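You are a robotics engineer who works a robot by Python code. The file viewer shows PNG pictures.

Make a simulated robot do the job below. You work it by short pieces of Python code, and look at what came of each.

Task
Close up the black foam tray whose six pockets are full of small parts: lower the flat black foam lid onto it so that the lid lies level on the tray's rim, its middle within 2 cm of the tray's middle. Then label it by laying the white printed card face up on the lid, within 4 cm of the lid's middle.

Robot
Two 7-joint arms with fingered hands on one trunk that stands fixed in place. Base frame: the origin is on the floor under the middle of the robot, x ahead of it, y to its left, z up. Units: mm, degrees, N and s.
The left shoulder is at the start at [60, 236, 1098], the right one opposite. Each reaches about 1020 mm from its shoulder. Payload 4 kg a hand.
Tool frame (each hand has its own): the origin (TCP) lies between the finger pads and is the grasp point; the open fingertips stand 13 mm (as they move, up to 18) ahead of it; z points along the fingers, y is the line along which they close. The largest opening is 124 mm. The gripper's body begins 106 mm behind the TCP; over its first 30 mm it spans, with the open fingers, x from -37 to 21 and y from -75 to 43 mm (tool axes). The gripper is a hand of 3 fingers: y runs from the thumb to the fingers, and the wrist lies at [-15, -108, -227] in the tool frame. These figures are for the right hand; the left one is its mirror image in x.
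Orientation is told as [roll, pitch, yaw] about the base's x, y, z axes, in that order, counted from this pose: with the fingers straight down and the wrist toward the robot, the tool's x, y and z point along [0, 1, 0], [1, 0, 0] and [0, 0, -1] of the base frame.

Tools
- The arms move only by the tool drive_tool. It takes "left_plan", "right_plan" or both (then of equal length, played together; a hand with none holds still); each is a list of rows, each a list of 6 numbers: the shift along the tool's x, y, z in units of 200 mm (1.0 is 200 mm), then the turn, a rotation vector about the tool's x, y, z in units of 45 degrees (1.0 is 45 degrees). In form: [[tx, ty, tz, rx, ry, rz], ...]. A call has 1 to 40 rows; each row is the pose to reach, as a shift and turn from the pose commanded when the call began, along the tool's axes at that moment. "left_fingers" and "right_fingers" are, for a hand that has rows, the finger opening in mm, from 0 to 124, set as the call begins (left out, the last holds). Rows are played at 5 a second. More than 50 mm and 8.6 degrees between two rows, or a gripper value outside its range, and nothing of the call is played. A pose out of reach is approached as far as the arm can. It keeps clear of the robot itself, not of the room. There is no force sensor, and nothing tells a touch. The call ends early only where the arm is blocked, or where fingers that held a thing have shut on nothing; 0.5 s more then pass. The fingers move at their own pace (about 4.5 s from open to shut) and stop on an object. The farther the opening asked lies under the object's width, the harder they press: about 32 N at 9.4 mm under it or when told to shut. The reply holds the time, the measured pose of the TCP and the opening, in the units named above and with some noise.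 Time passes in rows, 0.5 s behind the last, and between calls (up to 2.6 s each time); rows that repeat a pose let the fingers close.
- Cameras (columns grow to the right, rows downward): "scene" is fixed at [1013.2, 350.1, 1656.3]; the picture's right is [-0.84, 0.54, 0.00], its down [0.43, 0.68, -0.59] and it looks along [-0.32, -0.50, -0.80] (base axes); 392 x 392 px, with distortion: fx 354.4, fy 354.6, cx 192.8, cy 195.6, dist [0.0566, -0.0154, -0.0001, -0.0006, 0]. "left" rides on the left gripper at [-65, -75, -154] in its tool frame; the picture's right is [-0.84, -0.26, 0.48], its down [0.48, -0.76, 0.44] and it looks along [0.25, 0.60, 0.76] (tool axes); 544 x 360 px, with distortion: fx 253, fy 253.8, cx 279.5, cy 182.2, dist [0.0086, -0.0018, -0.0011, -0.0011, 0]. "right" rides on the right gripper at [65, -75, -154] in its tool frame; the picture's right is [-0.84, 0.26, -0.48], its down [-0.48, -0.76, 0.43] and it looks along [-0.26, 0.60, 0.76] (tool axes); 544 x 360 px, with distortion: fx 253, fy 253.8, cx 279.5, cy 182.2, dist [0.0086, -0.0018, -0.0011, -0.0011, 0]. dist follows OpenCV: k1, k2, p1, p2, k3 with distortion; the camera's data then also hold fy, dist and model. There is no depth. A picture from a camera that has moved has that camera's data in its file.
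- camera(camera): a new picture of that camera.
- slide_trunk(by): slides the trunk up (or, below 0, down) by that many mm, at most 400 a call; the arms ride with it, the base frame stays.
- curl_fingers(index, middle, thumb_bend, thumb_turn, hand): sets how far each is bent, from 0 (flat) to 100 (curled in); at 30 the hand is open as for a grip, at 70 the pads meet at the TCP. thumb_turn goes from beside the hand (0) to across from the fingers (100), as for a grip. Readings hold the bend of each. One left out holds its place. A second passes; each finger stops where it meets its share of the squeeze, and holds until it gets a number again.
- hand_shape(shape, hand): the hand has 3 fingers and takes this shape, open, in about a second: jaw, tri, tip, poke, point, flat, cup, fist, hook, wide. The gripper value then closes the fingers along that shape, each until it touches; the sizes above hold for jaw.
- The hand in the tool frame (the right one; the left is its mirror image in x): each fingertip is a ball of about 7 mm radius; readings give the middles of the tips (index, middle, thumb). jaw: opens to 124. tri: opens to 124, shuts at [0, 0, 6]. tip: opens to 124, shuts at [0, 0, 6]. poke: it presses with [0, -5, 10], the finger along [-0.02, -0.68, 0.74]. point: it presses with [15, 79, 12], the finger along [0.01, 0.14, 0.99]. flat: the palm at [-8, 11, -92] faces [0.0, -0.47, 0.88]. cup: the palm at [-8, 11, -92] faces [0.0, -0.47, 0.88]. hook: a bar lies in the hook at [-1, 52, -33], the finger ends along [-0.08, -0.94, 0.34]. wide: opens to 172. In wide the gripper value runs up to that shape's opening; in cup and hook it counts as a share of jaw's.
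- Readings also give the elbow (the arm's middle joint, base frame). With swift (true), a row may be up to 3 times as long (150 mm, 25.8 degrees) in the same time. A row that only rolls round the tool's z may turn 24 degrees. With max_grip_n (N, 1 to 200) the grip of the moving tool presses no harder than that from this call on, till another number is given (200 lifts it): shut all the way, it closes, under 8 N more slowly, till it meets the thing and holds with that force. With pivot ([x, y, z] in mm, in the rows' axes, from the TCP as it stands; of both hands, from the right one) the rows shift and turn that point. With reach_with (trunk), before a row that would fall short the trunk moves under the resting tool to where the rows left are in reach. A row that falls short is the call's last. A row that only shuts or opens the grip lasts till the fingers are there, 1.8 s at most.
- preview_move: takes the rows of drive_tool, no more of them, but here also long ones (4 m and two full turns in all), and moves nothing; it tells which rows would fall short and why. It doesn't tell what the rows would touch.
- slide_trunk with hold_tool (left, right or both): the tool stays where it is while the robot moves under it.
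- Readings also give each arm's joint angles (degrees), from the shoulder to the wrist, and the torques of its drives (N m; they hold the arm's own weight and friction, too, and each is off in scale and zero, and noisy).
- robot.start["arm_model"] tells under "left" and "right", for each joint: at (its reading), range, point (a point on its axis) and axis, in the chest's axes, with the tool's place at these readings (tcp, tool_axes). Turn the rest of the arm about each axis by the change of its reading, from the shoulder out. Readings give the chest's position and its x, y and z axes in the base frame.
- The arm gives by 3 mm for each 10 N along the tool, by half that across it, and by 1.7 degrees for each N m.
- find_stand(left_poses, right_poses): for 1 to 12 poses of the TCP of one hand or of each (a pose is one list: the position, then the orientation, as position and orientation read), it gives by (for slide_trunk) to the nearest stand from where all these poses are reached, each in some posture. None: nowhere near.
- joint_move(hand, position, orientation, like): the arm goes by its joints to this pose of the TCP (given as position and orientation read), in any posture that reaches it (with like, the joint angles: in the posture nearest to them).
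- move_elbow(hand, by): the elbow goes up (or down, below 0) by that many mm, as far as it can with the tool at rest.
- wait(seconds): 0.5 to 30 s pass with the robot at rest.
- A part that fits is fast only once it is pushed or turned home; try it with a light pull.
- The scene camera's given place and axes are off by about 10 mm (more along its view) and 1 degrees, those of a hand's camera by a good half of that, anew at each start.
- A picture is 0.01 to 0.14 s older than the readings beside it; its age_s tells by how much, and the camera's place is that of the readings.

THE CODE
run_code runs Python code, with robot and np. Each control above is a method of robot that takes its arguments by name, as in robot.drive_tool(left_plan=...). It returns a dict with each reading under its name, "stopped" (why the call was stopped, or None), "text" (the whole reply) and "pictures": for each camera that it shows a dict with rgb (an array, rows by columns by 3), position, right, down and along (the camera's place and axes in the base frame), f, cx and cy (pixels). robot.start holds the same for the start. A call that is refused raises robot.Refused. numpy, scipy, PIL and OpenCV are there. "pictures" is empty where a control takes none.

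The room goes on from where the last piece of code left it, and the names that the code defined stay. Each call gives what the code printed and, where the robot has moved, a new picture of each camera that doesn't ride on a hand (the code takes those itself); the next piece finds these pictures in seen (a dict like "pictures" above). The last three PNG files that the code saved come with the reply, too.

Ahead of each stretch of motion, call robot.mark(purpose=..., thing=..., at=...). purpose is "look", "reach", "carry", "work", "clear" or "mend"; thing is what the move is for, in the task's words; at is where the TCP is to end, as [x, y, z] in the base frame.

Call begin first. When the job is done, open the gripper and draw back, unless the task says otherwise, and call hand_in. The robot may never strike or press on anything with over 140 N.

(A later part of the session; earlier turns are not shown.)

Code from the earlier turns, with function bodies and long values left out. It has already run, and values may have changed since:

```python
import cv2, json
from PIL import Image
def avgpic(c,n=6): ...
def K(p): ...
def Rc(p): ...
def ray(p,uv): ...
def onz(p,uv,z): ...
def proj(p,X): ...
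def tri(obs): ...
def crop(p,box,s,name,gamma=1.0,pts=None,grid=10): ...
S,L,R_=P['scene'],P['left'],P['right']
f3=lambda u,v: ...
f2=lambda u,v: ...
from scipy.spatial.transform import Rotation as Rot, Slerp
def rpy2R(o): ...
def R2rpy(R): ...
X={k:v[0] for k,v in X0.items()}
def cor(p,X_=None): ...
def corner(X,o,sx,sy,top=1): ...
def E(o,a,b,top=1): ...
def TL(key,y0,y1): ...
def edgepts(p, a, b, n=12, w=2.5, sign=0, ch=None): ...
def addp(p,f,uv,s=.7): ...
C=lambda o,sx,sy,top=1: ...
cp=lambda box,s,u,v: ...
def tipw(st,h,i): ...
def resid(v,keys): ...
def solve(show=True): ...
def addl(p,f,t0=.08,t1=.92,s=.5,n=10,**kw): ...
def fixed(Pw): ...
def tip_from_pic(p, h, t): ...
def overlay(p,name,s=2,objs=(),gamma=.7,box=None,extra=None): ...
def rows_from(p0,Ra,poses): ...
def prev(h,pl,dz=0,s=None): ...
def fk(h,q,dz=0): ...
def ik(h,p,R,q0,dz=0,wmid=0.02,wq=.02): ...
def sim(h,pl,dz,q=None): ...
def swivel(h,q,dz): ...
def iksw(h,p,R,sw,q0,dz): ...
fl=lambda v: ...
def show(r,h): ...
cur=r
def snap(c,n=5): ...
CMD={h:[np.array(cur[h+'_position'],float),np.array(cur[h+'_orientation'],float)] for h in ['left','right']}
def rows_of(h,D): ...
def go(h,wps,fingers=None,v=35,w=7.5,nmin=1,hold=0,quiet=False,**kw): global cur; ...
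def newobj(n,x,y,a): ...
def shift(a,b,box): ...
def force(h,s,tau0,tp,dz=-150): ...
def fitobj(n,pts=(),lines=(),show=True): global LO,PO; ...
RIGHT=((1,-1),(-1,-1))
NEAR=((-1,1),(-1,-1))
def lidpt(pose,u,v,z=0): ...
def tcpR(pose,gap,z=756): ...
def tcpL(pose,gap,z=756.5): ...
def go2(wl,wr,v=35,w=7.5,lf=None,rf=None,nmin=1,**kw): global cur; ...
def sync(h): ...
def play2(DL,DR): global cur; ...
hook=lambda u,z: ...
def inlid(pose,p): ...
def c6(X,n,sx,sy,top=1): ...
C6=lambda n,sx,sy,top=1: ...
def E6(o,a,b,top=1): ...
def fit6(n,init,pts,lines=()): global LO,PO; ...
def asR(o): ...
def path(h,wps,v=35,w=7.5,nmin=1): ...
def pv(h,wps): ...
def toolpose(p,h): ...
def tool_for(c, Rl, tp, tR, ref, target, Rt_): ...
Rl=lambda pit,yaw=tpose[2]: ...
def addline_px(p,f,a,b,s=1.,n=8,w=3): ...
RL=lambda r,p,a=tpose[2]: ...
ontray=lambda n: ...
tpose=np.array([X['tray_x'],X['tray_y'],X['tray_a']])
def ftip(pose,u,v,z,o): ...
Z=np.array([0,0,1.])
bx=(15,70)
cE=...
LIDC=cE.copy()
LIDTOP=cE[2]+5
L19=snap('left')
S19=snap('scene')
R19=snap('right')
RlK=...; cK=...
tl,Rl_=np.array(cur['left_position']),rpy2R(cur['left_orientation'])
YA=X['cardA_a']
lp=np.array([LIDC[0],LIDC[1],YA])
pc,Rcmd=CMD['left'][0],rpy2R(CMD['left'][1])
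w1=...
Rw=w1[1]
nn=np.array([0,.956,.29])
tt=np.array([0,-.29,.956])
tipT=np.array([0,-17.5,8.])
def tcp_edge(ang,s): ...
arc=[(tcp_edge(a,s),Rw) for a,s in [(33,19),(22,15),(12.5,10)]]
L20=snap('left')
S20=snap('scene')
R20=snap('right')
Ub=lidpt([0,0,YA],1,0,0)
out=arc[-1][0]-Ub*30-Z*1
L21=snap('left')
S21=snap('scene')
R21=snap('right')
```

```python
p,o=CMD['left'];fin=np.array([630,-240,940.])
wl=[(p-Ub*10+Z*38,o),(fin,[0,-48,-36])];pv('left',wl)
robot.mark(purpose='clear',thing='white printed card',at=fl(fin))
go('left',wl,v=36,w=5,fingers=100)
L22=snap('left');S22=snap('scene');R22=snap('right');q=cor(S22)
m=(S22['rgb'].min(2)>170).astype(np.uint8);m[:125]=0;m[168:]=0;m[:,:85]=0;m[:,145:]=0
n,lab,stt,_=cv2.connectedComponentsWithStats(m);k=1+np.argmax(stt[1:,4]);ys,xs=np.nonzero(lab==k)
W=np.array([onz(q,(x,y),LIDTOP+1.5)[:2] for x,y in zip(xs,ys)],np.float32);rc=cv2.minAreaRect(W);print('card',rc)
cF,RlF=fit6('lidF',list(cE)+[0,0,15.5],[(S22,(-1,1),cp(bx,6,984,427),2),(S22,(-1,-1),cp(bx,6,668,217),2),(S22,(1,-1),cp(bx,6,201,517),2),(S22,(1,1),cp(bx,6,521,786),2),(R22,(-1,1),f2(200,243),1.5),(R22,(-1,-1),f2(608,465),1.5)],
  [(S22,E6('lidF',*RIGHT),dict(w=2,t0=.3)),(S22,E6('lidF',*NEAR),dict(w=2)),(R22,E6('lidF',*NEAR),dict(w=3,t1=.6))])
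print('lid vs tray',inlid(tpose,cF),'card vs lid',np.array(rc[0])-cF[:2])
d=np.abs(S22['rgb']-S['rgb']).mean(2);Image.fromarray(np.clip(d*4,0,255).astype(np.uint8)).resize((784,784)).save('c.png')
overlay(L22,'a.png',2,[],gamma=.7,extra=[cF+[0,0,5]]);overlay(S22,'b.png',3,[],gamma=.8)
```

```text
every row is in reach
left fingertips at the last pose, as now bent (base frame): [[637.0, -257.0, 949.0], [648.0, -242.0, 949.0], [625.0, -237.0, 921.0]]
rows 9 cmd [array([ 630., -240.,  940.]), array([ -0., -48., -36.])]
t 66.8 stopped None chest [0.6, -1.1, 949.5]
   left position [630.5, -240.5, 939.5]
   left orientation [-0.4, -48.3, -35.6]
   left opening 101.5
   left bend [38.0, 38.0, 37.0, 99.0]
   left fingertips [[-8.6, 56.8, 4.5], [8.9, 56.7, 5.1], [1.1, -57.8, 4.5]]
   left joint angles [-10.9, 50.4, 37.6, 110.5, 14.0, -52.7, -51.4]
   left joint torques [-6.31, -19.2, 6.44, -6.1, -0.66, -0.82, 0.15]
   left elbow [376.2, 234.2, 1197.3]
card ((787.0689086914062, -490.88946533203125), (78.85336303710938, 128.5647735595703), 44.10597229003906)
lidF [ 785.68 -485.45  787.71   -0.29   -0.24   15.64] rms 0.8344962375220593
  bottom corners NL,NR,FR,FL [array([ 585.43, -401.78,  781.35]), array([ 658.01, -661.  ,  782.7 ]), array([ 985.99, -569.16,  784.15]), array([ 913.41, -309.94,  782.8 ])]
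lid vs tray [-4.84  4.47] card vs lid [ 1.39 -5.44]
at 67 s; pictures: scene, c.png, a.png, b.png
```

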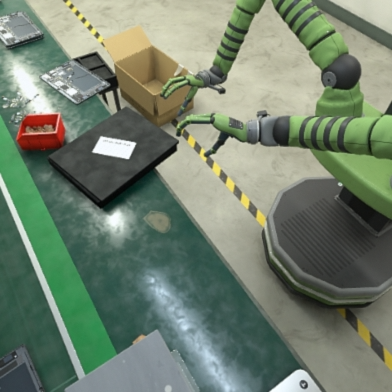

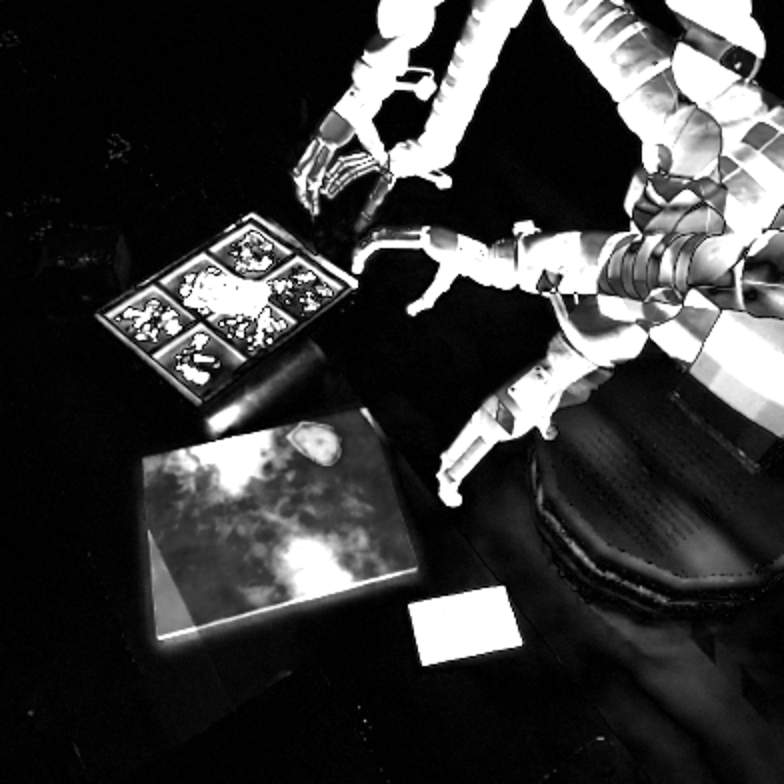

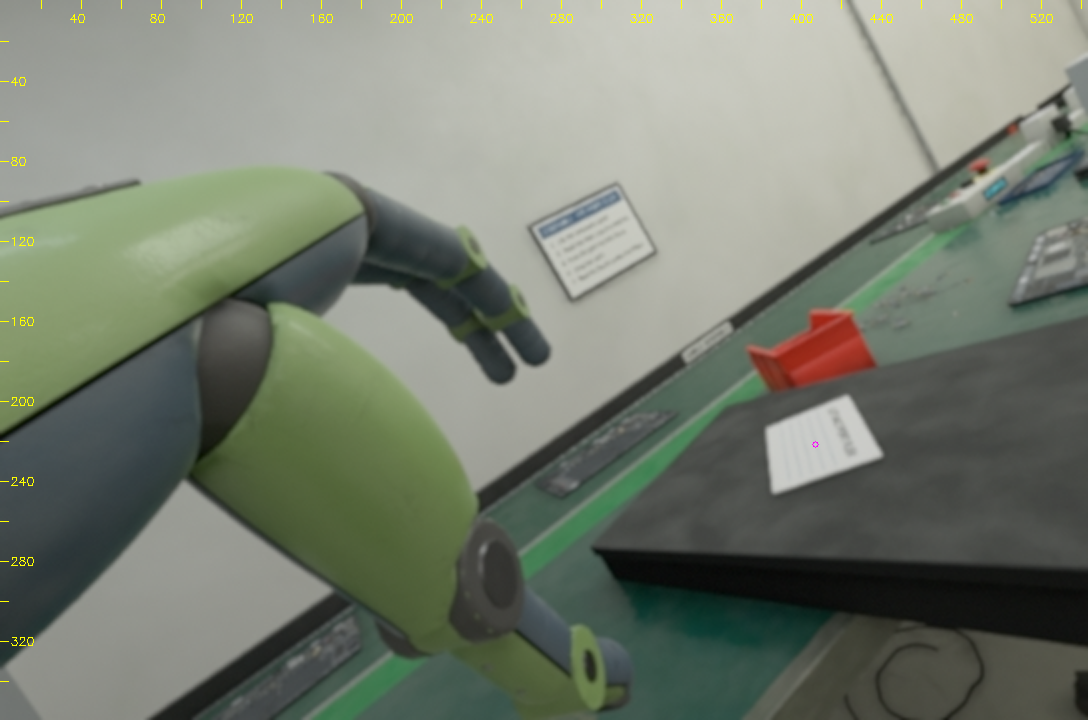

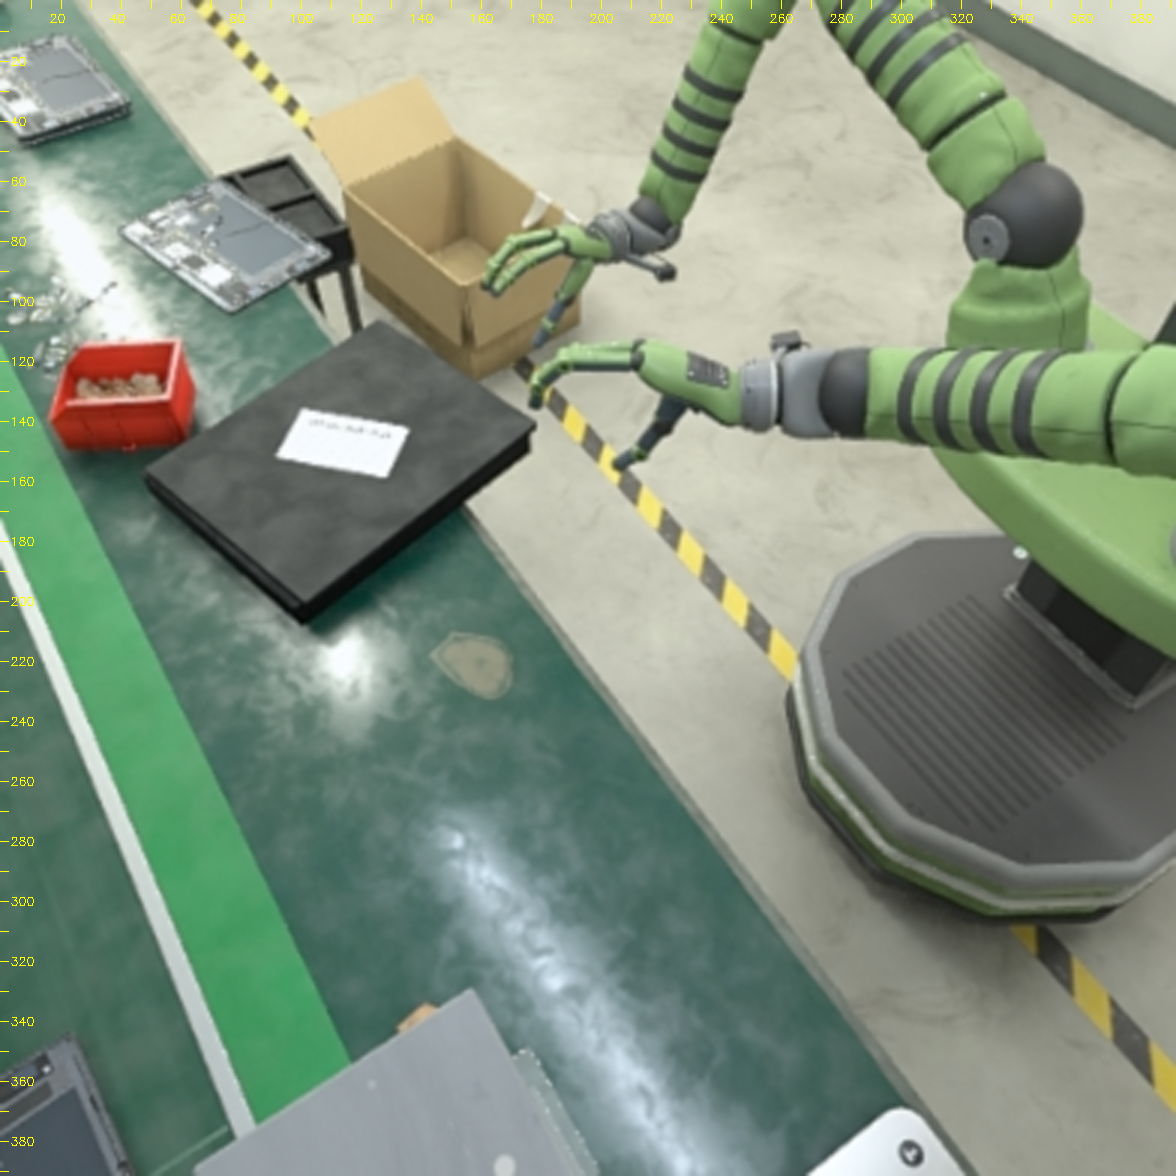

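Request:
hand_in()

```text
Handed in.
```

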